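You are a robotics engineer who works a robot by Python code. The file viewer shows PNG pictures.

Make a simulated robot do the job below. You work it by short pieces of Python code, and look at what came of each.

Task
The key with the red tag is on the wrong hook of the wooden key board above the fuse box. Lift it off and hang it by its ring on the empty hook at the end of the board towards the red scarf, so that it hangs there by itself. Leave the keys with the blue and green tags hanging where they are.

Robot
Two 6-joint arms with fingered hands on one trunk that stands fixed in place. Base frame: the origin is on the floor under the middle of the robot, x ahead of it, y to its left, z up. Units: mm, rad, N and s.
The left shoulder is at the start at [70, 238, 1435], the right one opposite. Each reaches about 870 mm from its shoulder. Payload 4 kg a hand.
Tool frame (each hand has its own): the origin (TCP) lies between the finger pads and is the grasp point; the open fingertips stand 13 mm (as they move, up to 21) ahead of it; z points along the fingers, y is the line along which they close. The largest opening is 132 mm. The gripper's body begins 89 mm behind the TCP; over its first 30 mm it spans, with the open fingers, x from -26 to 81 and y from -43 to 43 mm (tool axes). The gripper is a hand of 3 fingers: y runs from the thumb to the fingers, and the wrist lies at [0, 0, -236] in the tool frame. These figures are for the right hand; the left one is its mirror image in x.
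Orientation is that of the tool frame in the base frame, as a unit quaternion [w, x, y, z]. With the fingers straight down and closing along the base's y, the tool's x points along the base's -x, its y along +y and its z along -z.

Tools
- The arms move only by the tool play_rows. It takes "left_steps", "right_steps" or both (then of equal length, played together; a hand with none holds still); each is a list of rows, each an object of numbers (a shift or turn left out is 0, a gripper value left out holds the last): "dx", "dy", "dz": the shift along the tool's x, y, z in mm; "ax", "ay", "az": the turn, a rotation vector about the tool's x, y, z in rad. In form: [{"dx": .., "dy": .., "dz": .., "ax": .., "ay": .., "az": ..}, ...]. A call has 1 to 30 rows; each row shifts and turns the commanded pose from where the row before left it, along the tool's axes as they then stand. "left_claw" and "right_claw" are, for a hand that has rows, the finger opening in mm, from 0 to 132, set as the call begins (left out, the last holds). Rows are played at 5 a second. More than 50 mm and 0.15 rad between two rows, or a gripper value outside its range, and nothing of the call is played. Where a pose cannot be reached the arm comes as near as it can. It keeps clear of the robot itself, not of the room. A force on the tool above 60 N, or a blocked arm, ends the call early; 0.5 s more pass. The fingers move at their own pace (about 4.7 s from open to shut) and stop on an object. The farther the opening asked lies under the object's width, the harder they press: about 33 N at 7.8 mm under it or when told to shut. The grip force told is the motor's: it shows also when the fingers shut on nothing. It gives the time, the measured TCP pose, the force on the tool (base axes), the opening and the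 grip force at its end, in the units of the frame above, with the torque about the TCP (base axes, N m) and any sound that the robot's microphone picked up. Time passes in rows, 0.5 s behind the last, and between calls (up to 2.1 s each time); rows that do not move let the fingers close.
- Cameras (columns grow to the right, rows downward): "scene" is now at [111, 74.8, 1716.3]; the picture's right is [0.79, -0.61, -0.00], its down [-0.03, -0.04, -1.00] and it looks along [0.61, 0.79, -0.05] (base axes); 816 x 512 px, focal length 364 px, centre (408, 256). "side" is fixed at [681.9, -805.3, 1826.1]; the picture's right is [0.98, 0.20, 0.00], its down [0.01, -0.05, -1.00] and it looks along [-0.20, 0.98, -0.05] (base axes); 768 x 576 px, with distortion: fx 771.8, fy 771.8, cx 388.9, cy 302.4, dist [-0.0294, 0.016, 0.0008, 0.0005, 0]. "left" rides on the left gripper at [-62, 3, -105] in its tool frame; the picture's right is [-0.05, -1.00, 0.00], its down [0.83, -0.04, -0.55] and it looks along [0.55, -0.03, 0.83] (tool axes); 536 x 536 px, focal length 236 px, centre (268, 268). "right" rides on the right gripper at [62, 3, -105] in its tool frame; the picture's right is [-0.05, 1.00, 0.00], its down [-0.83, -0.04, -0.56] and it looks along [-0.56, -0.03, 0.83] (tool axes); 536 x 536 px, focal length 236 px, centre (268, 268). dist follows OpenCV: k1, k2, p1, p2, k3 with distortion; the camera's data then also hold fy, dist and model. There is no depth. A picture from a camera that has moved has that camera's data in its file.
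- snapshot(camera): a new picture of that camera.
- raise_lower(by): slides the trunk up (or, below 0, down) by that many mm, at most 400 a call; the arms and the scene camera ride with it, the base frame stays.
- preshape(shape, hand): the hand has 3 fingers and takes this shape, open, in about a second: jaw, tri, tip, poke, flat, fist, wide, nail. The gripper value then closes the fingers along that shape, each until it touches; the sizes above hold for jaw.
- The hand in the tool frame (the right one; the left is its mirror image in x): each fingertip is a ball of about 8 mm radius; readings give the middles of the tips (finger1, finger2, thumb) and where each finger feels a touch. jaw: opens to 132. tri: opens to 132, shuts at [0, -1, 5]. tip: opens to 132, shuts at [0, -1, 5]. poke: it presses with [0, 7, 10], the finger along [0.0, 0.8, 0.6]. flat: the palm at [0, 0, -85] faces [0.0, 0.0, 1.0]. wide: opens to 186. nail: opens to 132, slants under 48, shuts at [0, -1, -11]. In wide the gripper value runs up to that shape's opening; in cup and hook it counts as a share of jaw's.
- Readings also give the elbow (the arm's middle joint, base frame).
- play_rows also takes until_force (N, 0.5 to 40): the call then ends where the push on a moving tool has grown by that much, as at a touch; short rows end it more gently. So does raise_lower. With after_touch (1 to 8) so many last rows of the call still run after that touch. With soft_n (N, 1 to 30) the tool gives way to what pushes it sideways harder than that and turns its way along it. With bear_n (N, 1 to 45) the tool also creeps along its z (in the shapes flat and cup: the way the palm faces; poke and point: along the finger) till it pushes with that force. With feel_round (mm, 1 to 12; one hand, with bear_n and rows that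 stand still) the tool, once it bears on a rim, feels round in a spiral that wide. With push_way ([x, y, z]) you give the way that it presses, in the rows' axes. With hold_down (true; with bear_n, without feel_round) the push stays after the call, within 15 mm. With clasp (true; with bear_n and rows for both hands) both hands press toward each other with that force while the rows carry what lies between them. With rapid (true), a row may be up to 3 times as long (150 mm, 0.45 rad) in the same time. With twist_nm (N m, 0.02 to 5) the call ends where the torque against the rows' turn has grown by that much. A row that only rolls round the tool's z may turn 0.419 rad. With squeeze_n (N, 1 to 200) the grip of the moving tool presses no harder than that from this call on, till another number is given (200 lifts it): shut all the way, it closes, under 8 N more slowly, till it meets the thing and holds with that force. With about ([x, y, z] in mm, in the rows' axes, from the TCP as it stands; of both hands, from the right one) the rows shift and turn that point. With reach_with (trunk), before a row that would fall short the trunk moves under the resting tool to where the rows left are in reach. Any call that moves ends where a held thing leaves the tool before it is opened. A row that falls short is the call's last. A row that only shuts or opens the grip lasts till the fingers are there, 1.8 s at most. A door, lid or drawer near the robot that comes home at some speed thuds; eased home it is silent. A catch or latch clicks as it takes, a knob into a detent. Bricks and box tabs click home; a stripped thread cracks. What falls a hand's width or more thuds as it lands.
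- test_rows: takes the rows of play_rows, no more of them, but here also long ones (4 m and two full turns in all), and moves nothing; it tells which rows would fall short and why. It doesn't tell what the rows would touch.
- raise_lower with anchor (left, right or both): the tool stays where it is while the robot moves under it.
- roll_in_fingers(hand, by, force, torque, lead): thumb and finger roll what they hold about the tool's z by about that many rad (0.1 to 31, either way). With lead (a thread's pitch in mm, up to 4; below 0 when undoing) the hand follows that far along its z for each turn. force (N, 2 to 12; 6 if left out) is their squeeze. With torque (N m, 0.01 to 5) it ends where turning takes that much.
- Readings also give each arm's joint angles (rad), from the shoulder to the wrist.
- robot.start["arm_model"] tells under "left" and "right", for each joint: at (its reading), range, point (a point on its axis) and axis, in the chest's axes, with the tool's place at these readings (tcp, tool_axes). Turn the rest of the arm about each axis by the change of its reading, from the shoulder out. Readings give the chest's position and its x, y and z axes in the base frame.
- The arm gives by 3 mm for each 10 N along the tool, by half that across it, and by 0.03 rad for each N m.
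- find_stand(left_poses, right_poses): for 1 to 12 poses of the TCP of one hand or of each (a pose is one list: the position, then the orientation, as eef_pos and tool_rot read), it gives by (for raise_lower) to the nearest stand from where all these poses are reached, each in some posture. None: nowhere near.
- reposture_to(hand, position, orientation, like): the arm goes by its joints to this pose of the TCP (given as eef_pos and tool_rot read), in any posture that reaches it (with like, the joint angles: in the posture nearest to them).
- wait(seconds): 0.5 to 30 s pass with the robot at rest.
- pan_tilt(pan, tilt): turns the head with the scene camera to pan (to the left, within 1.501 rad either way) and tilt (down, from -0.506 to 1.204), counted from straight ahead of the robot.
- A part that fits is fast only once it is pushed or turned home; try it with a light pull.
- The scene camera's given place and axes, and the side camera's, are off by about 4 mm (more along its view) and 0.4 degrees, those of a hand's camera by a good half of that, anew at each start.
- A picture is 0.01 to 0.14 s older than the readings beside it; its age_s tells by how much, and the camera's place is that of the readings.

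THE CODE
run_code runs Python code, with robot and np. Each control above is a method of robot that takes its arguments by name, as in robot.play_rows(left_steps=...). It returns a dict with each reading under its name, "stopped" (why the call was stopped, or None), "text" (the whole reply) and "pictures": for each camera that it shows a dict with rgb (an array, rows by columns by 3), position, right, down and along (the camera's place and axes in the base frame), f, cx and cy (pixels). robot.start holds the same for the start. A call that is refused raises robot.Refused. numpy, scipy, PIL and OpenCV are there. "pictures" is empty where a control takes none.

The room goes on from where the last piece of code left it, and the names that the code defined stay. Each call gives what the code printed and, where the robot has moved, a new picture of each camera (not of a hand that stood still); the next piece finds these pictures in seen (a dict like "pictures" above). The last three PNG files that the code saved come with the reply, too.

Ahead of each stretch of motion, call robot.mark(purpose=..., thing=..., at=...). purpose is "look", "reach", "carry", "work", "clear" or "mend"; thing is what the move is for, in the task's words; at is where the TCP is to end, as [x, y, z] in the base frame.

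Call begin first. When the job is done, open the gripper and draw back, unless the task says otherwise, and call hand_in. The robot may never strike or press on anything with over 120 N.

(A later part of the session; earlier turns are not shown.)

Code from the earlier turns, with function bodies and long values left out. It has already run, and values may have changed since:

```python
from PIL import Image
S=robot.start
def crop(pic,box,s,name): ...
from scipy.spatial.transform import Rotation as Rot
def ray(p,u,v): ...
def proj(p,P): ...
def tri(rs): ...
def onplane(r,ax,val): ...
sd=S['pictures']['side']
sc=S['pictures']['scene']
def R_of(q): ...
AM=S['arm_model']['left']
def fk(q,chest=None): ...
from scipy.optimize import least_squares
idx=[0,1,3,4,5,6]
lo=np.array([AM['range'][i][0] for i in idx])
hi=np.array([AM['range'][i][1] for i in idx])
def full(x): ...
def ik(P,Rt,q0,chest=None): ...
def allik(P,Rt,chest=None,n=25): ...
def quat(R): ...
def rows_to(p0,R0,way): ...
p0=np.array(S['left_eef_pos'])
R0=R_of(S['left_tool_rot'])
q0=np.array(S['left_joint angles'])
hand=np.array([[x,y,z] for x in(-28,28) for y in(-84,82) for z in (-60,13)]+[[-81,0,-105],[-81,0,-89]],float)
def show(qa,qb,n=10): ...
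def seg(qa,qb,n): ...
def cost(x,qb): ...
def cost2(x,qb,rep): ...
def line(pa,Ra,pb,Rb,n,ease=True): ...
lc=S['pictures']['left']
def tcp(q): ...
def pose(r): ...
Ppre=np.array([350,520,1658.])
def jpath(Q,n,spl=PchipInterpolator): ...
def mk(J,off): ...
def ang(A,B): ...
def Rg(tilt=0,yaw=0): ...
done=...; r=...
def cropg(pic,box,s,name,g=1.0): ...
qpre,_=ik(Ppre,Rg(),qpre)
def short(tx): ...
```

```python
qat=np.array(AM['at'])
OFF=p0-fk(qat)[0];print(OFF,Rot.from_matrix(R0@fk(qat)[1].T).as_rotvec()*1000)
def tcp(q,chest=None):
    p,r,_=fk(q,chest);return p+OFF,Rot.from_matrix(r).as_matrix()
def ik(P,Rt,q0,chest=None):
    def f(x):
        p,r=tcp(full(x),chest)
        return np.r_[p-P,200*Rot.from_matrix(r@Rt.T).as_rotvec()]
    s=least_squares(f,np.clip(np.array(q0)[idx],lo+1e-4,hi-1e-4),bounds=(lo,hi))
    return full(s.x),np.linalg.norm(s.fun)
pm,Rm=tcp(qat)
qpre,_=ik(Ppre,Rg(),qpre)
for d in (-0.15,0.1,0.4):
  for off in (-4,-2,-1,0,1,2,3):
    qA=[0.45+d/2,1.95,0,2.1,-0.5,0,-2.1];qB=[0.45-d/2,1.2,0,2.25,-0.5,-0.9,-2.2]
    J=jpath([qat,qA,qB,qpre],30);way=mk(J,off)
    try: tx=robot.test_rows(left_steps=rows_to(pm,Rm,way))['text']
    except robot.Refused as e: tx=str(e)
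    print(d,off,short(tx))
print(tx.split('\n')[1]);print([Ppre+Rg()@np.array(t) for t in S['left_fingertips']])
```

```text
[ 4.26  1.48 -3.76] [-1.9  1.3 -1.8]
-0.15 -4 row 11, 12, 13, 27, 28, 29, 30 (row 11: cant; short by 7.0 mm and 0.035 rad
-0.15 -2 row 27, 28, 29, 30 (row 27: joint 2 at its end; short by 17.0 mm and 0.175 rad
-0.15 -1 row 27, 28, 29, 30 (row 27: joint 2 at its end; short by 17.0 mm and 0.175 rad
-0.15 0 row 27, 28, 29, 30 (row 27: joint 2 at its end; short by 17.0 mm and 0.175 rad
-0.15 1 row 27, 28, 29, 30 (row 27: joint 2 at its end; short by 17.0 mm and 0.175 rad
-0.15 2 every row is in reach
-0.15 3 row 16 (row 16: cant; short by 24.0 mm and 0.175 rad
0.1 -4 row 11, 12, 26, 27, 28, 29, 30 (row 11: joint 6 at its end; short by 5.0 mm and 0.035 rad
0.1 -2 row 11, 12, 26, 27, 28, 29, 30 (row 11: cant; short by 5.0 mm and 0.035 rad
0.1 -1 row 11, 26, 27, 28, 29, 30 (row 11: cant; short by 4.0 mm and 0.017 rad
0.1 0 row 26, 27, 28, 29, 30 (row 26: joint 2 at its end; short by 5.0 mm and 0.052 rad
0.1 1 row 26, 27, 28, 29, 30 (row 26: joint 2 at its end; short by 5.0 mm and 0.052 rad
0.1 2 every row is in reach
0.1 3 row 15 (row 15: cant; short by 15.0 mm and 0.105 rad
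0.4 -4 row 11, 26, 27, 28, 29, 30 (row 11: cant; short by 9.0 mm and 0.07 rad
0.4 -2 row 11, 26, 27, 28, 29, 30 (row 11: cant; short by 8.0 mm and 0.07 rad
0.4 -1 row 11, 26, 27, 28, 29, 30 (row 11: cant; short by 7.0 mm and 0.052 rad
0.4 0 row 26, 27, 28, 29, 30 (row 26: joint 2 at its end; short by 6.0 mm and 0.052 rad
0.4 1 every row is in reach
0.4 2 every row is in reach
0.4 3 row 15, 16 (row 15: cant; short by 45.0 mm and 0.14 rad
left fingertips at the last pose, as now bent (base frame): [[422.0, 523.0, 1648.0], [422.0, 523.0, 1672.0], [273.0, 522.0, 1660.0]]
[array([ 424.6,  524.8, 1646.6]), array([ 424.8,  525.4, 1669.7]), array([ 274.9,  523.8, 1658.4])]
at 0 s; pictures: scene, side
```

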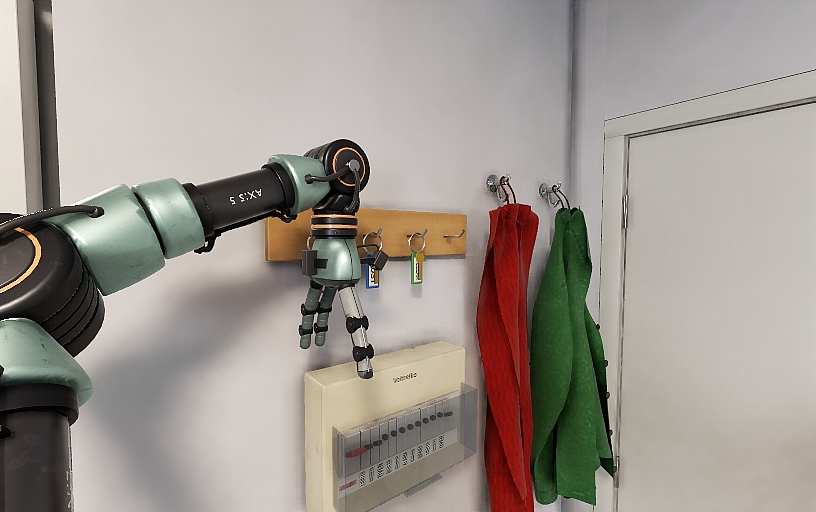

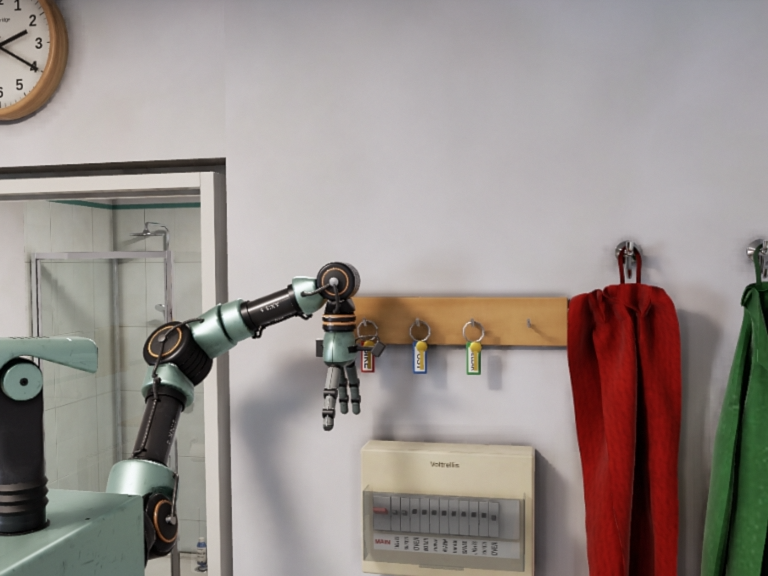

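```python
def build(d,off):
    qA=[0.45+d/2,1.97,0,2.1,-0.5,0,-2.1];qB=[0.45-d/2,1.2,0,2.22,-0.55,-0.9,-2.2]
    D=jpath([qat,qA,qB,qpre],400);T=[tcp(q) for q in D]
    c=[max(np.linalg.norm(a[0]-b[0])/35,ang(a[1],b[1])/0.135,np.abs(x-y).max()/0.19,abs(x[1]-y[1])/0.11) for a,b,x,y in zip(T,T[1:],D,D[1:])]
    c=np.r_[0,np.cumsum(c)];n=int(np.ceil(c[-1]))
    w=np.r_[.35,.7,np.ones(n-2),.7,.35];t=np.r_[0,np.cumsum(w)]/w.sum()*c[-1]
    D=np.array(D);J=[np.array([np.interp(s,c,D[:,k]) for k in range(7)]) for s in t]
    return J,mk(J,off)
for d in (0.0,0.15,0.3):
  for off in (1,1.4,1.8,2.1,2.4,2.7,3):
    J,way=build(d,off)
    wt=way[:25]+[way[int(i)] for i in np.linspace(25,len(way)-1,5)]
    print(d,off,len(way),short(robot.test_rows(left_steps=rows_to(pm,Rm,wt))['text']))
J,way=build(.15,2)
for q,(P,Rr) in zip(J[1:],way):
    H=P+hand@Rr.T;print(P.round(),q,'elb',fk(q)[2][3].round(),'wr',fk(q)[2][5].round(),H[:,1].max().round(),H[:,2].min().round())
```

```text
0.0 1 40 every row is in reach
0.0 1.4 40 every row is in reach
0.0 1.8 40 every row is in reach
0.0 2.1 40 every row is in reach
0.0 2.4 40 every row is in reach
0.0 2.7 40 row 21 (row 21: cant; short by 22.0 mm and 0.14 rad
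0.0 3 40 row 20, 21 (row 20: cant; short by 8.0 mm and 0.052 rad
0.15 1 41 every row is in reach
0.15 1.4 41 every row is in reach
0.15 1.8 41 every row is in reach
0.15 2.1 41 every row is in reach
0.15 2.4 41 row 21 (row 21: cant; short by 19.0 mm and 0.105 rad
0.15 2.7 41 row 21, 22 (row 21: cant; short by 20.0 mm and 0.105 rad
0.15 3 41 row 21, 22, 23 (row 21: cant; short by 23.0 mm and 0.122 rad
0.3 1 42 every row is in reach
0.3 1.4 42 every row is in reach
0.3 1.8 42 every row is in reach
0.3 2.1 42 every row is in reach
0.3 2.4 42 row 22 (row 22: cant; short by 36.0 mm and 0.122 rad
0.3 2.7 42 row 21, 22, 23, 24, 25 (row 21: cant; short by 23.0 mm and 0.087 rad
0.3 3 42 row 21, 22, 23, 24, 25 (row 21: cant; short by 23.0 mm and 0.087 rad
[ 332.  495. 1565.] [ 0.28  2.41  0.    1.47 -0.75  1.89 -1.67] elb [  33.  453. 1674.] wr [ 318.  494. 1805.] 578.0 1551.0
[ 348.  487. 1563.] [ 0.3   2.4   0.    1.5  -0.73  1.81 -1.69] elb [  29.  453. 1672.] wr [ 316.  488. 1801.] 572.0 1546.0
[ 370.  474. 1562.] [ 0.32  2.4   0.    1.55 -0.71  1.68 -1.72] elb [  23.  455. 1670.] wr [ 313.  480. 1796.] 561.0 1543.0
[ 392.  459. 1563.] [ 0.35  2.39  0.    1.6  -0.69  1.56 -1.75] elb [  18.  458. 1666.] wr [ 310.  473. 1789.] 548.0 1541.0
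[ 413.  442. 1566.] [ 0.37  2.37  0.    1.64 -0.67  1.44 -1.79] elb [  14.  461. 1662.] wr [ 307.  466. 1782.] 534.0 1541.0
[ 433.  424. 1571.] [ 0.4   2.35  0.    1.69 -0.64  1.32 -1.82] elb [  11.  465. 1657.] wr [ 305.  459. 1773.] 519.0 1543.0
[ 450.  405. 1578.] [ 0.42  2.33  0.    1.74 -0.62  1.19 -1.85] elb [   8.  470. 1651.] wr [ 304.  453. 1764.] 502.0 1547.0
[ 466.  385. 1587.] [ 0.44  2.31  0.    1.79 -0.6   1.06 -1.88] elb [   6.  476. 1644.] wr [ 302.  447. 1754.] 485.0 1553.0
[ 480.  366. 1599.] [ 0.46  2.28  0.    1.84 -0.58  0.93 -1.91] elb [   5.  482. 1637.] wr [ 301.  441. 1743.] 467.0 1562.0
[ 491.  347. 1612.] [ 0.47  2.25  0.    1.88 -0.56  0.8  -1.95] elb [   6.  488. 1629.] wr [ 301.  435. 1732.] 450.0 1574.0
[ 499.  331. 1628.] [ 0.49  2.21  0.    1.93 -0.55  0.67 -1.98] elb [   7.  496. 1619.] wr [ 301.  430. 1720.] 435.0 1588.0
[ 506.  317. 1645.] [ 0.5   2.17  0.    1.97 -0.53  0.53 -2.  ] elb [  10.  503. 1609.] wr [ 301.  425. 1708.] 421.0 1605.0
[ 510.  306. 1663.] [ 0.51  2.12  0.    2.01 -0.52  0.4  -2.03] elb [  14.  511. 1598.] wr [ 302.  420. 1695.] 410.0 1624.0
[ 512.  299. 1681.] [ 0.52  2.08  0.    2.04 -0.51  0.26 -2.06] elb [  19.  519. 1586.] wr [ 303.  416. 1683.] 403.0 1644.0
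[ 512.  298. 1699.] [ 0.52  2.02  0.    2.07 -0.5   0.13 -2.08] elb [  26.  526. 1573.] wr [ 305.  413. 1671.] 399.0 1656.0
[ 512.  302. 1717.] [ 0.52  1.97  0.    2.1  -0.5  -0.   -2.1 ] elb [  34.  533. 1559.] wr [ 308.  410. 1659.] 405.0 1670.0
[ 512.  311. 1729.] [ 0.52  1.9   0.    2.12 -0.5  -0.13 -2.12] elb [  44.  541. 1543.] wr [ 314.  409. 1644.] 414.0 1680.0
[ 514.  324. 1734.] [ 0.5   1.83  0.    2.14 -0.5  -0.25 -2.14] elb [  57.  548. 1522.] wr [ 322.  407. 1625.] 426.0 1675.0
[ 518.  340. 1731.] [ 0.48  1.74  0.    2.16 -0.51 -0.36 -2.15] elb [  72.  554. 1497.] wr [ 331.  405. 1604.] 440.0 1662.0
[ 523.  357. 1722.] [ 0.46  1.64  0.    2.18 -0.51 -0.47 -2.16] elb [  87.  558. 1471.] wr [ 339.  403. 1582.] 453.0 1644.0
[ 529.  377. 1709.] [ 0.43  1.55  0.    2.19 -0.52 -0.57 -2.18] elb [ 100.  559. 1442.] wr [ 347.  399. 1561.] 467.0 1622.0
[ 534.  397. 1692.] [ 0.41  1.45  0.    2.2  -0.53 -0.66 -2.19] elb [ 113.  556. 1414.] wr [ 354.  395. 1540.] 479.0 1599.0
[ 538.  417. 1674.] [ 0.39  1.36  0.    2.21 -0.53 -0.75 -2.19] elb [ 124.  551. 1386.] wr [ 360.  390. 1521.] 498.0 1575.0
[ 541.  437. 1654.] [ 0.38  1.27  0.    2.22 -0.54 -0.84 -2.2 ] elb [ 133.  544. 1359.] wr [ 365.  385. 1505.] 515.0 1551.0
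[ 542.  457. 1636.] [ 0.38  1.18  0.    2.22 -0.55 -0.92 -2.2 ] elb [ 143.  534. 1334.] wr [ 370.  380. 1492.] 532.0 1531.0
[ 539.  476. 1621.] [ 0.38  1.1   0.    2.22 -0.57 -1.   -2.19] elb [ 153.  523. 1312.] wr [ 374.  375. 1484.] 545.0 1516.0
[ 533.  492. 1610.] [ 0.41  1.01  0.    2.22 -0.6  -1.08 -2.18] elb [ 165.  510. 1293.] wr [ 377.  369. 1480.] 556.0 1507.0
[ 524.  506. 1604.] [ 0.44  0.93  0.    2.22 -0.64 -1.16 -2.16] elb [ 178.  496. 1277.] wr [ 380.  362. 1481.] 563.0 1502.0
[ 513.  516. 1601.] [ 0.48  0.86  0.    2.22 -0.69 -1.23 -2.14] elb [ 193.  481. 1265.] wr [ 383.  355. 1485.] 568.0 1497.0
[ 501.  525. 1601.] [ 0.53  0.79  0.    2.21 -0.74 -1.29 -2.11] elb [ 210.  465. 1256.] wr [ 385.  348. 1493.] 570.0 1497.0
[ 487.  531. 1603.] [ 0.58  0.72  0.    2.21 -0.79 -1.35 -2.09] elb [ 227.  450. 1252.] wr [ 386.  341. 1503.] 571.0 1500.0
[ 473.  536. 1607.] [ 0.64  0.66  0.    2.21 -0.85 -1.4  -2.05] elb [ 245.  435. 1251.] wr [ 387.  335. 1516.] 570.0 1506.0
[ 459.  539. 1612.] [ 0.7   0.6   0.    2.2  -0.91 -1.45 -2.02] elb [ 263.  419. 1253.] wr [ 386.  328. 1530.] 568.0 1515.0
[ 444.  540. 1617.] [ 0.76  0.55  0.    2.19 -0.97 -1.5  -1.98] elb [ 280.  404. 1258.] wr [ 385.  321. 1546.] 565.0 1526.0
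[ 429.  540. 1623.] [ 0.82  0.49  0.    2.19 -1.03 -1.54 -1.95] elb [ 298.  389. 1267.] wr [ 382.  315. 1563.] 561.0 1530.0
[ 414.  538. 1629.] [ 0.89  0.44  0.    2.18 -1.09 -1.58 -1.91] elb [ 314.  375. 1278.] wr [ 378.  308. 1581.] 560.0 1536.0
[ 399.  535. 1636.] [ 0.96  0.39  0.    2.17 -1.16 -1.62 -1.87] elb [ 330.  361. 1292.] wr [ 372.  302. 1600.] 556.0 1544.0
[ 383.  531. 1643.] [ 1.03  0.35  0.    2.16 -1.22 -1.65 -1.83] elb [ 344.  347. 1308.] wr [ 365.  295. 1620.] 550.0 1553.0
[ 367.  526. 1650.] [ 1.11  0.3   0.    2.15 -1.29 -1.68 -1.78] elb [ 357.  333. 1326.] wr [ 357.  289. 1640.] 543.0 1564.0
[ 356.  522. 1655.] [ 1.16  0.27  0.    2.14 -1.33 -1.7  -1.75] elb [ 365.  323. 1340.] wr [ 350.  285. 1654.] 536.0 1572.0
[ 350.  520. 1658.] [ 1.19  0.25  0.    2.14 -1.36 -1.71 -1.74] elb [ 369.  318. 1348.] wr [ 346.  282. 1662.] 533.0 1577.0
at 0 s; pictures: scene, side
```

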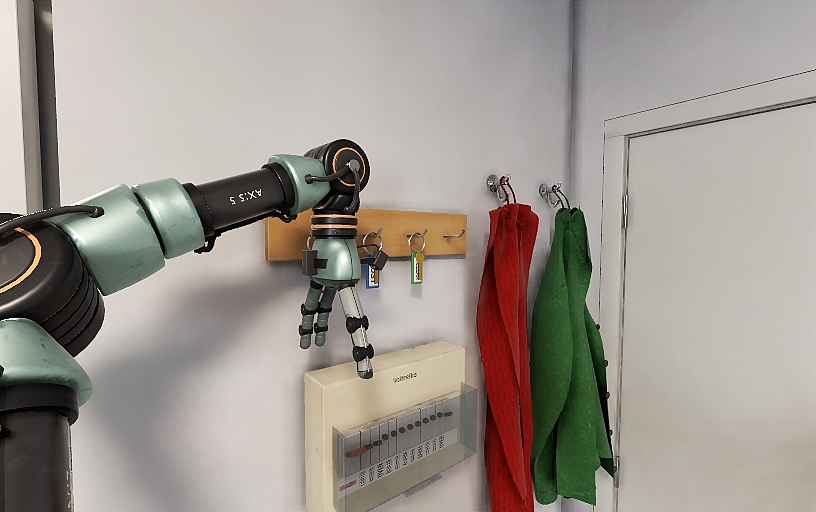

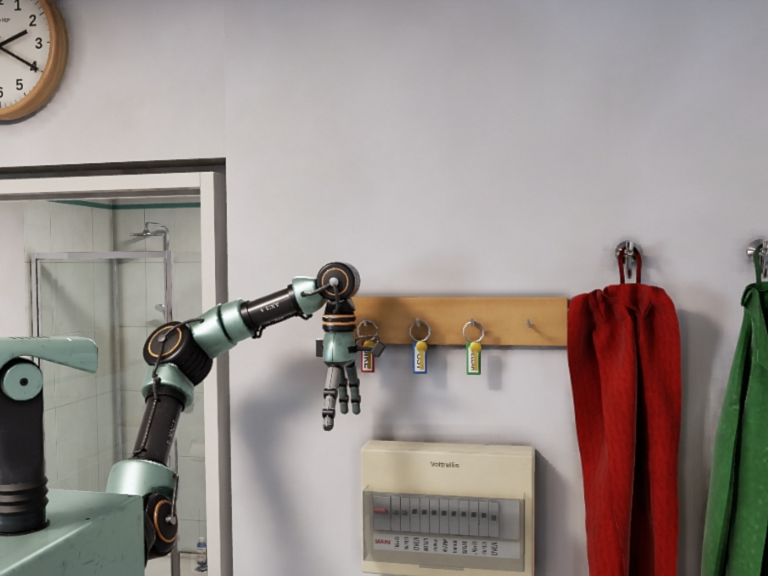

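```python
def build(a1,b1,off):
    qA=[a1,1.97,0,2.05,-0.5,0,-2.1];qB=[b1,1.2,0,2.26,-0.55,-0.9,-2.2]
    D=jpath([qat,qA,qB,qpre],400);T=[tcp(q) for q in D]
    c=[max(np.linalg.norm(a[0]-b[0])/35,ang(a[1],b[1])/0.135,np.abs(x-y).max()/0.19,abs(x[1]-y[1])/0.11) for a,b,x,y in zip(T,T[1:],D,D[1:])]
    c=np.r_[0,np.cumsum(c)];n=int(np.ceil(c[-1]))
    w=np.r_[.35,.7,np.ones(n-2),.7,.35];t=np.r_[0,np.cumsum(w)]/w.sum()*c[-1]
    D=np.array(D);J=[np.array([np.interp(s,c,D[:,k]) for k in range(7)]) for s in t]
    return J,mk(J,off)
for a1,b1 in ((.3,.42),(.33,.4)):
  for off in (.2,.6,1,1.4,1.8,2.1,2.4,2.7):
    J,way=build(a1,b1,off)
    wt=way[:26]+[way[int(i)] for i in np.linspace(28,len(way)-1,4)]
    print(a1,off,len(way),short(robot.test_rows(left_steps=rows_to(pm,Rm,wt))['text']))
J,way=build(.3,.42,2)
for i,(q,(P,Rr)) in enumerate(zip(J[1:],way)):
    H=P+hand@Rr.T;print(i+1,P.round(),q,'elb',fk(q)[2][3].round(),'wr',fk(q)[2][5].round(),H[:,1].max().round(),H[:,2].min().round())
```

```text
0.3 0.2 39 row 29, 30 (row 29: joint 2 at its end; short by 38.0 mm and 0.384 rad
0.3 0.6 39 row 29, 30 (row 29: joint 2 at its end; short by 38.0 mm and 0.384 rad
0.3 1 39 row 29, 30 (row 29: joint 2 at its end; short by 38.0 mm and 0.384 rad
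0.3 1.4 39 every row is in reach
0.3 1.8 39 every row is in reach
0.3 2.1 39 every row is in reach
0.3 2.4 39 every row is in reach
0.3 2.7 39 every row is in reach
0.33 0.2 39 row 29, 30 (row 29: joint 2 at its end; short by 42.0 mm and 0.401 rad
0.33 0.6 39 row 29, 30 (row 29: joint 2 at its end; short by 42.0 mm and 0.401 rad
0.33 1 39 every row is in reach
0.33 1.4 39 every row is in reach
0.33 1.8 39 every row is in reach
0.33 2.1 39 every row is in reach
0.33 2.4 39 every row is in reach
0.33 2.7 39 row 20 (row 20: cant; short by 16.0 mm and 0.14 rad
1 [ 335.  495. 1562.] [ 0.27  2.41  0.    1.47 -0.75  1.88 -1.67] elb [  35.  453. 1674.] wr [ 322.  495. 1802.] 578.0 1548.0
2 [ 357.  487. 1556.] [ 0.27  2.4   0.    1.5  -0.73  1.78 -1.7 ] elb [  35.  454. 1673.] wr [ 326.  490. 1794.] 572.0 1539.0
3 [ 387.  473. 1547.] [ 0.27  2.39  0.    1.55 -0.7   1.64 -1.73] elb [  36.  457. 1670.] wr [ 332.  483. 1782.] 561.0 1527.0
4 [ 416.  457. 1541.] [ 0.27  2.37  0.    1.59 -0.68  1.5  -1.77] elb [  37.  461. 1667.] wr [ 337.  477. 1768.] 548.0 1518.0
5 [ 444.  440. 1538.] [ 0.27  2.35  0.    1.64 -0.65  1.36 -1.81] elb [  38.  465. 1663.] wr [ 341.  471. 1754.] 533.0 1513.0
6 [ 469.  421. 1537.] [ 0.28  2.33  0.    1.69 -0.63  1.21 -1.84] elb [  39.  470. 1657.] wr [ 345.  465. 1739.] 518.0 1510.0
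7 [ 492.  402. 1539.] [ 0.28  2.3   0.    1.73 -0.61  1.07 -1.88] elb [  40.  476. 1651.] wr [ 348.  460. 1724.] 501.0 1510.0
8 [ 513.  384. 1544.] [ 0.28  2.27  0.    1.78 -0.58  0.92 -1.91] elb [  42.  483. 1644.] wr [ 351.  455. 1708.] 484.0 1514.0
9 [ 530.  366. 1551.] [ 0.28  2.24  0.    1.83 -0.56  0.77 -1.95] elb [  44.  490. 1635.] wr [ 353.  450. 1692.] 469.0 1520.0
10 [ 545.  351. 1561.] [ 0.28  2.19  0.    1.87 -0.54  0.63 -1.98] elb [  46.  498. 1625.] wr [ 355.  446. 1675.] 454.0 1530.0
11 [ 556.  339. 1574.] [ 0.29  2.15  0.    1.92 -0.53  0.48 -2.01] elb [  49.  506. 1613.] wr [ 356.  441. 1659.] 442.0 1543.0
12 [ 564.  330. 1588.] [ 0.29  2.1   0.    1.96 -0.51  0.34 -2.04] elb [  52.  515. 1601.] wr [ 356.  436. 1643.] 432.0 1558.0
13 [ 570.  325. 1603.] [ 0.29  2.05  0.    2.   -0.51  0.2  -2.07] elb [  56.  523. 1587.] wr [ 356.  431. 1628.] 426.0 1573.0
14 [ 572.  324. 1619.] [ 0.3   1.99  0.    2.04 -0.5   0.06 -2.09] elb [  60.  530. 1571.] wr [ 356.  426. 1613.] 426.0 1585.0
15 [ 572.  327. 1633.] [ 0.3   1.93  0.    2.07 -0.5  -0.08 -2.11] elb [  65.  538. 1554.] wr [ 356.  421. 1599.] 430.0 1590.0
16 [ 569.  333. 1646.] [ 0.31  1.86  0.    2.11 -0.5  -0.2  -2.13] elb [  71.  545. 1533.] wr [ 355.  416. 1584.] 435.0 1592.0
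17 [ 564.  340. 1656.] [ 0.32  1.78  0.    2.14 -0.51 -0.32 -2.14] elb [  78.  552. 1508.] wr [ 355.  411. 1569.] 441.0 1591.0
18 [ 558.  350. 1663.] [ 0.33  1.69  0.    2.17 -0.51 -0.42 -2.16] elb [  86.  556. 1482.] wr [ 355.  405. 1555.] 448.0 1589.0
19 [ 551.  362. 1668.] [ 0.34  1.6   0.    2.19 -0.52 -0.52 -2.17] elb [  95.  558. 1455.] wr [ 354.  398. 1543.] 456.0 1586.0
20 [ 544.  376. 1671.] [ 0.36  1.5   0.    2.22 -0.52 -0.61 -2.18] elb [ 105.  558. 1427.] wr [ 354.  392. 1532.] 463.0 1582.0
21 [ 537.  391. 1672.] [ 0.37  1.41  0.    2.24 -0.53 -0.7  -2.19] elb [ 116.  555. 1400.] wr [ 354.  385. 1523.] 472.0 1576.0
22 [ 531.  408. 1671.] [ 0.39  1.32  0.    2.25 -0.54 -0.78 -2.2 ] elb [ 128.  549. 1375.] wr [ 355.  379. 1516.] 487.0 1570.0
23 [ 526.  427. 1667.] [ 0.41  1.23  0.    2.26 -0.55 -0.87 -2.2 ] elb [ 140.  541. 1352.] wr [ 357.  373. 1510.] 503.0 1564.0
24 [ 522.  446. 1661.] [ 0.43  1.15  0.    2.26 -0.56 -0.95 -2.2 ] elb [ 152.  531. 1331.] wr [ 360.  369. 1507.] 519.0 1557.0
25 [ 515.  465. 1657.] [ 0.46  1.07  0.    2.26 -0.58 -1.03 -2.19] elb [ 166.  519. 1312.] wr [ 362.  364. 1506.] 532.0 1553.0
26 [ 505.  481. 1654.] [ 0.5   0.99  0.    2.26 -0.61 -1.1  -2.18] elb [ 181.  506. 1297.] wr [ 364.  358. 1509.] 543.0 1553.0
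27 [ 494.  494. 1653.] [ 0.54  0.92  0.    2.26 -0.65 -1.17 -2.16] elb [ 197.  492. 1285.] wr [ 366.  352. 1513.] 551.0 1549.0
28 [ 482.  506. 1652.] [ 0.59  0.84  0.    2.25 -0.7  -1.24 -2.13] elb [ 213.  478. 1276.] wr [ 367.  346. 1520.] 556.0 1547.0
29 [ 469.  515. 1652.] [ 0.64  0.78  0.    2.25 -0.75 -1.3  -2.11] elb [ 231.  462. 1271.] wr [ 368.  340. 1529.] 560.0 1547.0
30 [ 455.  523. 1652.] [ 0.69  0.71  0.    2.25 -0.81 -1.36 -2.08] elb [ 248.  447. 1268.] wr [ 368.  334. 1539.] 562.0 1550.0
31 [ 442.  529. 1652.] [ 0.75  0.65  0.    2.24 -0.87 -1.41 -2.04] elb [ 266.  431. 1269.] wr [ 368.  328. 1550.] 562.0 1554.0
32 [ 428.  533. 1652.] [ 0.8   0.59  0.    2.23 -0.93 -1.47 -2.01] elb [ 283.  415. 1273.] wr [ 367.  322. 1563.] 561.0 1554.0
33 [ 414.  535. 1653.] [ 0.86  0.53  0.    2.22 -0.99 -1.51 -1.97] elb [ 299.  400. 1279.] wr [ 366.  315. 1577.] 559.0 1553.0
34 [ 401.  536. 1653.] [ 0.92  0.47  0.    2.21 -1.06 -1.56 -1.93] elb [ 316.  384. 1288.] wr [ 364.  309. 1592.] 557.0 1554.0
35 [ 388.  534. 1653.] [ 0.98  0.42  0.    2.19 -1.13 -1.6  -1.88] elb [ 331.  368. 1299.] wr [ 361.  303. 1608.] 556.0 1557.0
36 [ 375.  531. 1654.] [ 1.05  0.36  0.    2.18 -1.2  -1.64 -1.84] elb [ 345.  352. 1313.] wr [ 357.  296. 1624.] 551.0 1561.0
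37 [ 363.  527. 1656.] [ 1.11  0.31  0.    2.16 -1.27 -1.67 -1.79] elb [ 357.  335. 1329.] wr [ 352.  290. 1642.] 544.0 1568.0
38 [ 354.  522. 1657.] [ 1.16  0.27  0.    2.15 -1.33 -1.69 -1.76] elb [ 365.  324. 1341.] wr [ 348.  285. 1655.] 537.0 1574.0
39 [ 350.  520. 1658.] [ 1.19  0.25  0.    2.14 -1.36 -1.71 -1.74] elb [ 369.  318. 1348.] wr [ 346.  282. 1662.] 533.0 1577.0
at 0 s; pictures: scene, side
```

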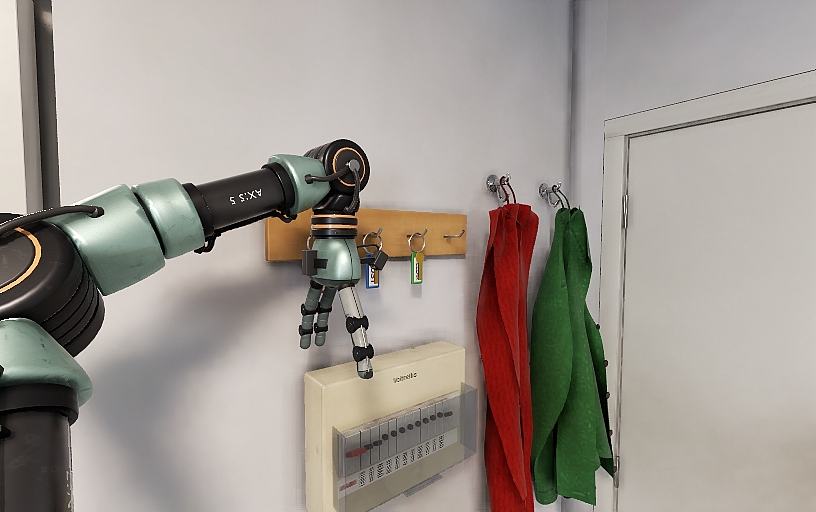

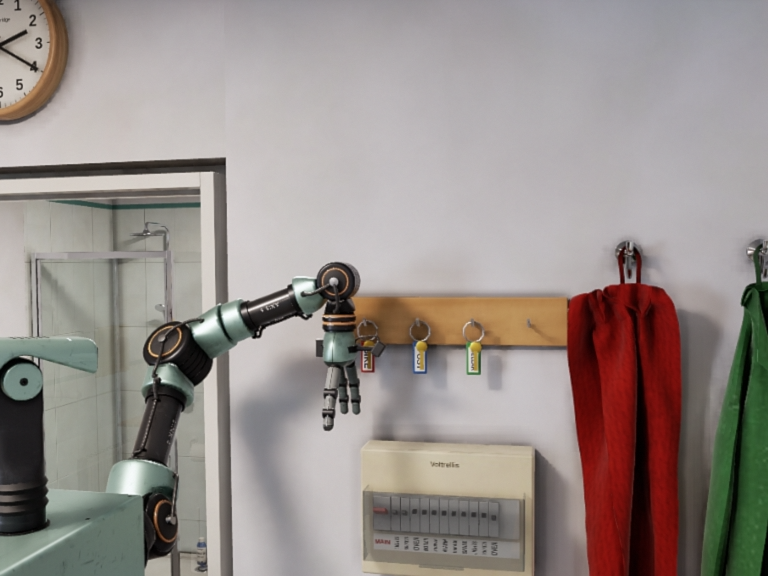

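```python
J,way=build(.3,.42,2.2)
rows=rows_to(pm,Rm,way)
def brief(r):
    for k in ('stopped','t','left_eef_pos','left_tool_rot','left_contact_force','left_wrist_torque','left_gripper_width','left_grip_force','left_fingertips','left_joint angles','left_elbow','chest position'): print(k,r.get(k))
robot.mark(purpose="reach",thing="key with the red tag",at=[350,600,1658])
r1=robot.play_rows(left_steps=rows[:24],left_claw=50)
print(r1['text']);r=r1
q=r1['left_joint angles']
if r1['stopped'] is None and q[1]<1.45 and q[5]<0:
    r2=robot.play_rows(left_steps=rows[24:]);r=r2
    print(r2['text'])
```

```text
t: 6.2
left_eef_pos: [518.9, 444.5, 1663.4]
left_tool_rot: [0.846, -0.303, 0.273, -0.344]
left_contact_force: [0.0, 0.3, 0.1]
left_wrist_torque: [-0.03, -0.01, 0.0]
left_gripper_width: 49.4
left_grip_force: 0.1
left_shape: jaw
left_fingertips: [[-12.0, 32.8, 4.4], [11.6, 33.2, 5.2], [0.4, -33.7, 4.1]]
left_joint angles: [0.426, 1.178, 0.0, 2.271, -0.553, -0.969, -2.182]
left_elbow: [149.1, 534.9, 1336.3]
right_eef_pos: [657.3, -237.9, 1159.9]
right_tool_rot: [-0.001, 0.001, 1.0, 0.0]
right_contact_force: [0.6, -0.5, -0.1]
right_wrist_torque: [0.02, 0.02, -0.02]
right_gripper_width: 132.0
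right_grip_force: 0.0
right_shape: jaw
right_fingertips: [[12.3, 74.5, 5.6], [-11.9, 74.0, 4.6], [-0.2, -75.3, 4.1]]
right_joint angles: [1.004, 0.0, 0.0, 1.018, 0.0, -2.021, -1.571]
right_elbow: [357.2, -237.2, 1289.8]
left joints allow a turn about the tool's z of: [0.698, -5.236]
trunk travel left (down, up): [-881.0, 59.0]
chest position: [4.0, 1.7, 1436.3]
chest axes: [[1.0, 0.0, -0.0027], [0.0, 1.0, -0.0009], [0.0027, 0.0009, 1.0]]
head pan, tilt: [0.913, 0.049]
t: 10.1
left_eef_pos: [348.0, 517.3, 1661.1]
left_tool_rot: [-0.499, 0.503, 0.499, 0.498]
left_contact_force: [-0.4, -0.4, 0.0]
left_wrist_torque: [0.0, 0.0, -0.02]
left_gripper_width: 49.4
left_grip_force: 0.1
left_shape: jaw
left_fingertips: [[-12.0, 32.8, 4.4], [11.6, 33.2, 5.2], [0.4, -33.7, 4.1]]
left_joint angles: [1.194, 0.251, 0.0, 2.143, -1.358, -1.71, -1.752]
left_elbow: [370.5, 317.7, 1350.9]
right_eef_pos: [657.3, -237.7, 1159.8]
right_tool_rot: [-0.001, 0.002, 1.0, 0.0]
right_contact_force: [0.1, -0.2, 0.3]
right_wrist_torque: [0.0, -0.04, 0.0]
right_gripper_width: 132.0
right_grip_force: 0.1
right_shape: jaw
right_fingertips: [[12.3, 74.5, 5.6], [-11.9, 74.0, 4.6], [-0.2, -75.3, 4.1]]
right_joint angles: [1.002, 0.0, 0.0, 1.021, 0.0, -2.021, -1.571]
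right_elbow: [357.2, -237.2, 1289.8]
left joints allow a turn about the tool's z of: [1.222, -4.712]
trunk travel left (down, up): [-881.0, 59.0]
chest position: [5.3, -0.9, 1435.7]
chest axes: [[1.0, 0.0, -0.0034], [0.0, 1.0, -0.0003], [0.0034, 0.0003, 1.0]]
head pan, tilt: [0.913, 0.049]
at 10 s; pictures: scene, left, side
```

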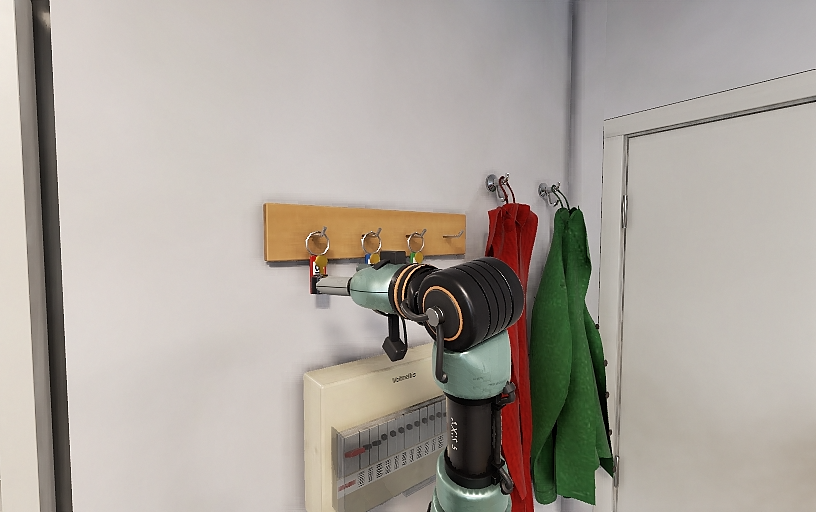

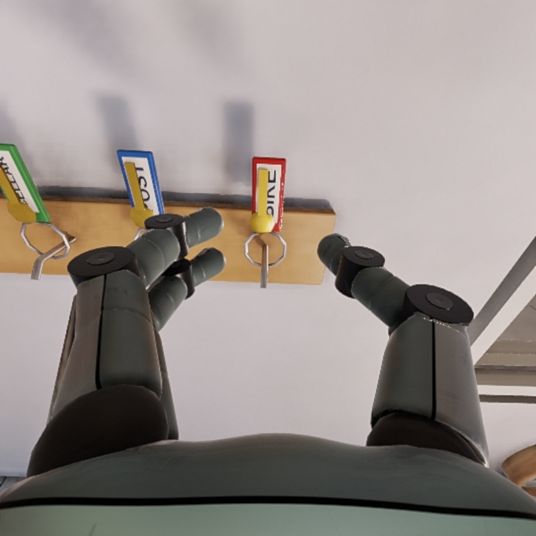

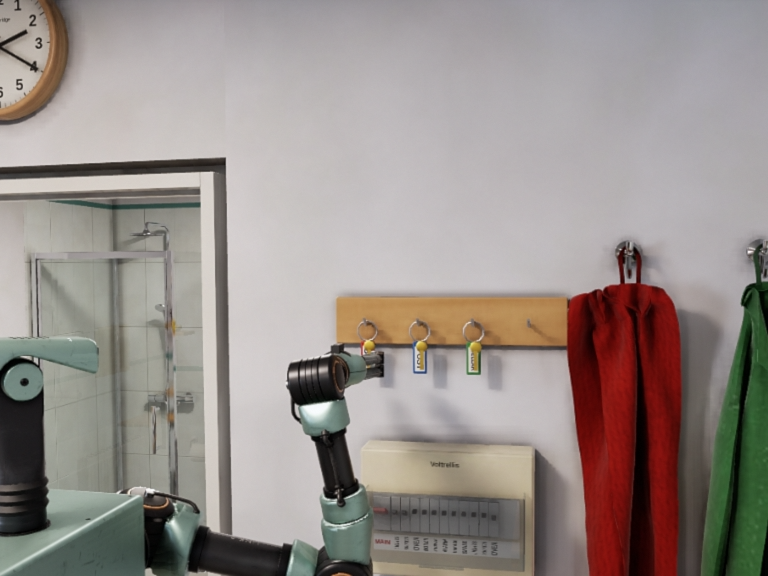

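```python
V1=dict(seen)
for k in V1: print(k,{a:b for a,b in V1[k].items() if a!='rgb'})
print(r1['pictures'].keys())
crop(V1['left'],(215,145,325,300),7,'a.png')
crop(V1['scene'],(290,215,350,300),12,'b.png')
crop(r1['pictures']['left'],(0,0,536,536),2,'c.png')
```

```text
scene {'position': array([ 112.5,   73.7, 1716.3]), 'right': array([ 0.79, -0.61, -0.  ]), 'down': array([-0.03, -0.04, -1.  ]), 'along': array([ 0.61,  0.79, -0.05]), 'f': 363.9, 'cx': 408.0, 'cy': 256.0, 'age_s': 0.026}
right {'position': array([ 594.5, -233.2, 1264.6]), 'right': array([ 0.05,  1.  , -0.  ]), 'down': array([ 0.83, -0.04,  0.55]), 'along': array([ 0.55, -0.03, -0.83]), 'f': 236.5, 'cx': 268.0, 'cy': 268.0, 'age_s': 0.025}
left {'position': array([ 349.9,  415.3, 1597. ]), 'right': array([-1.  , -0.  , -0.05]), 'down': array([-0.04, -0.55,  0.83]), 'along': array([-0.03,  0.83,  0.55]), 'f': 236.5, 'cx': 268.0, 'cy': 268.0, 'age_s': 0.036}
side {'position': array([ 681.9, -805.3, 1826.1]), 'right': array([0.98, 0.2 , 0.  ]), 'down': array([ 0.01, -0.05, -1.  ]), 'along': array([-0.2 ,  0.98, -0.05]), 'f': 771.8, 'cx': 388.9, 'cy': 302.4, 'fy': 771.8, 'dist': array([-0.03,  0.02,  0.  ,  0.  ,  0.  ]), 'model': 'radial', 'age_s': 0.048}
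dict_keys([])
Traceback (most recent call last):
  File "code24", line 7, in <module>
    crop(r1['pictures']['left'],(0,0,536,536),2,'c.png')
         ~~~~~~~~~~~~~~^^^^^^^^
KeyError: 'left'
at 10 s; pictures: a.png, b.png
```

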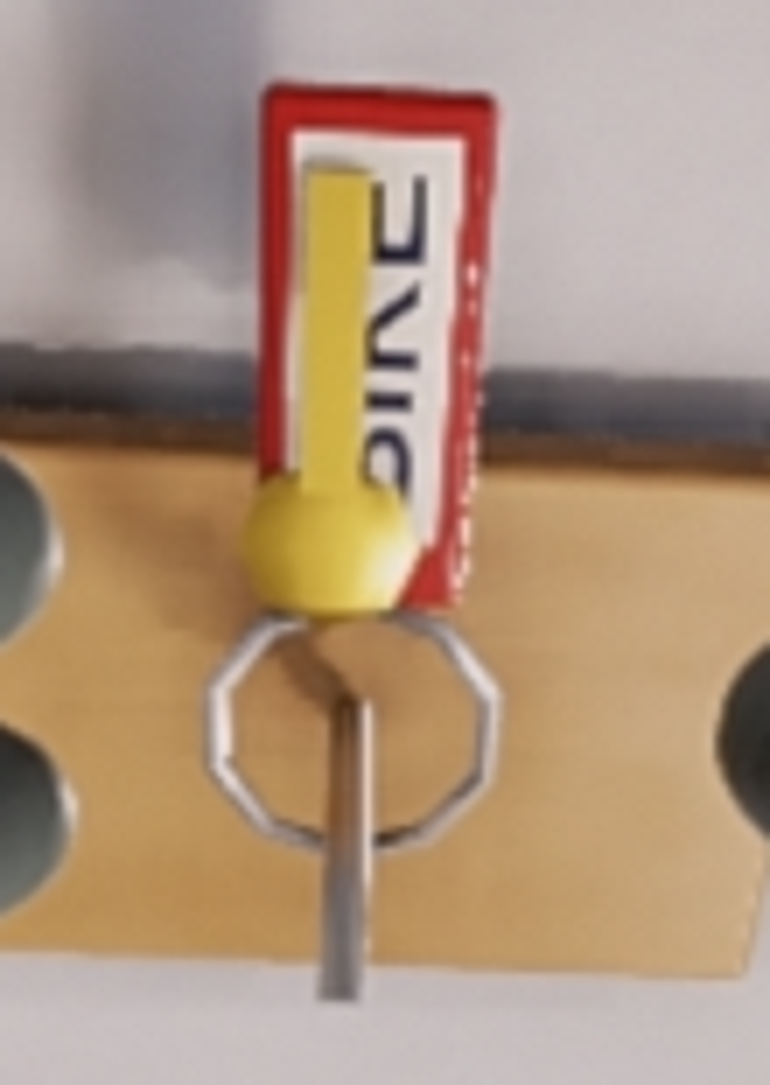

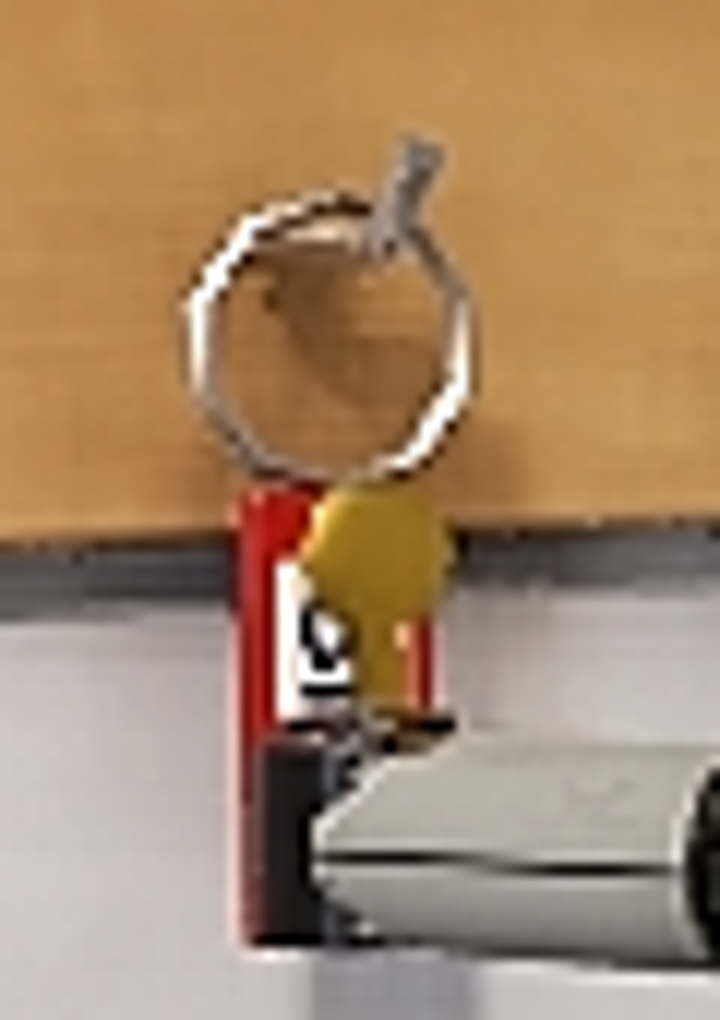

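```python
crop(V1['left'],(0,135,180,295),6,'a.png')
crop(V1['left'],(170,185,370,300),6,'b.png')
crop(V1['scene'],(255,195,475,275),6,'c.png')
```

```text
at 10 s; pictures: a.png, b.png, c.png
```

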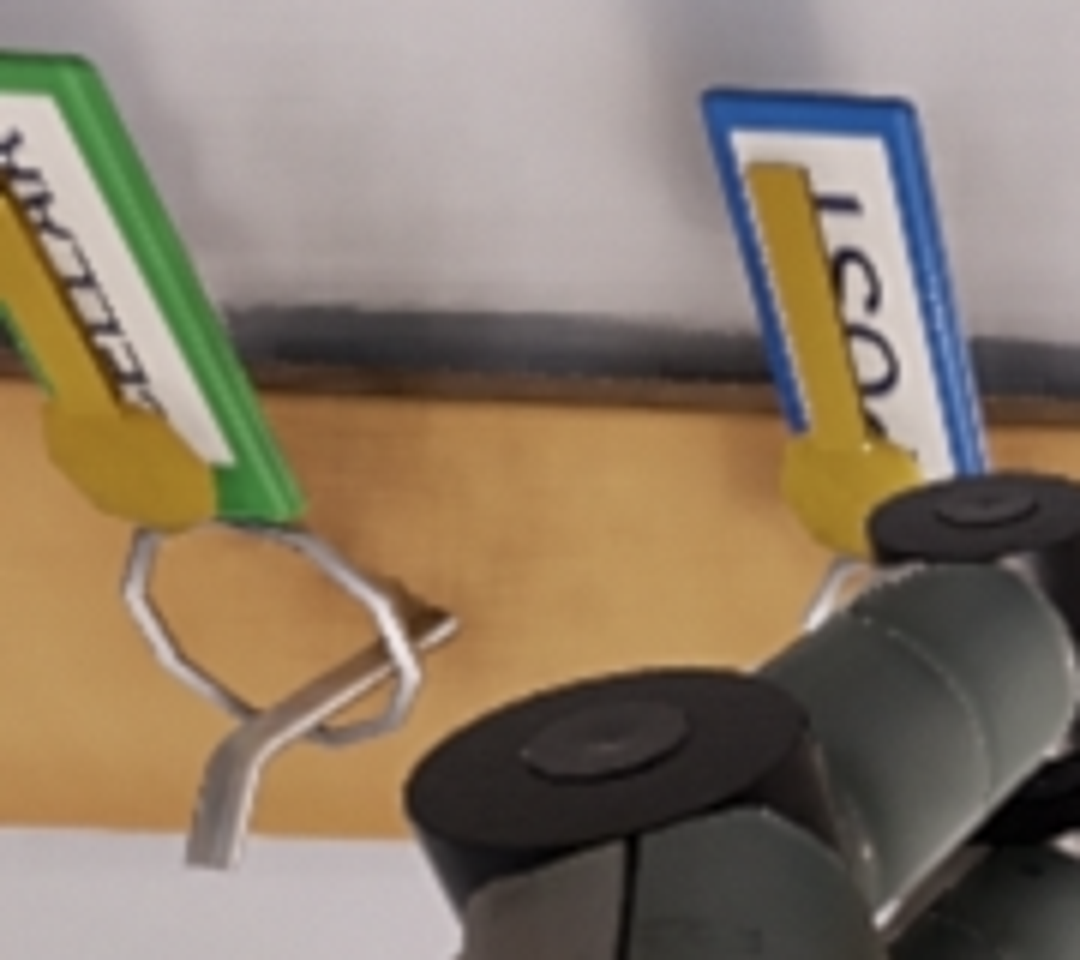

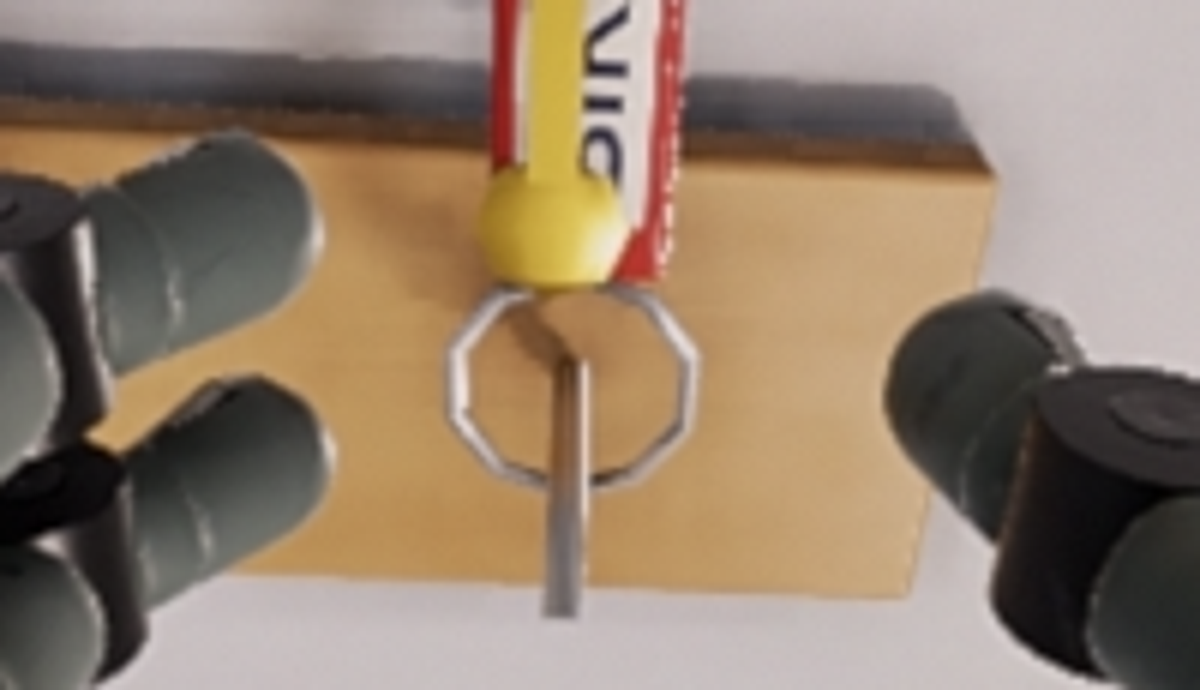

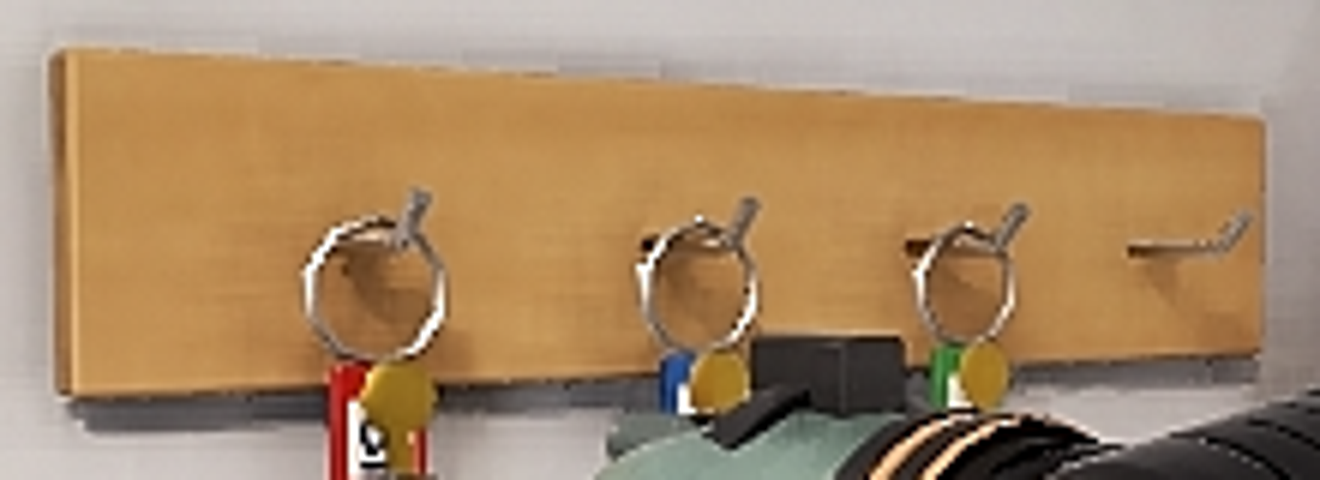

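```python
crop(V1['side'],(330,290,450,385),10,'a.png')
crop(V1['side'],(455,290,575,385),10,'b.png')
crop(V1['scene'],(400,205,475,265),14,'c.png')
```

```text
at 10 s; pictures: a.png, b.png, c.png
```

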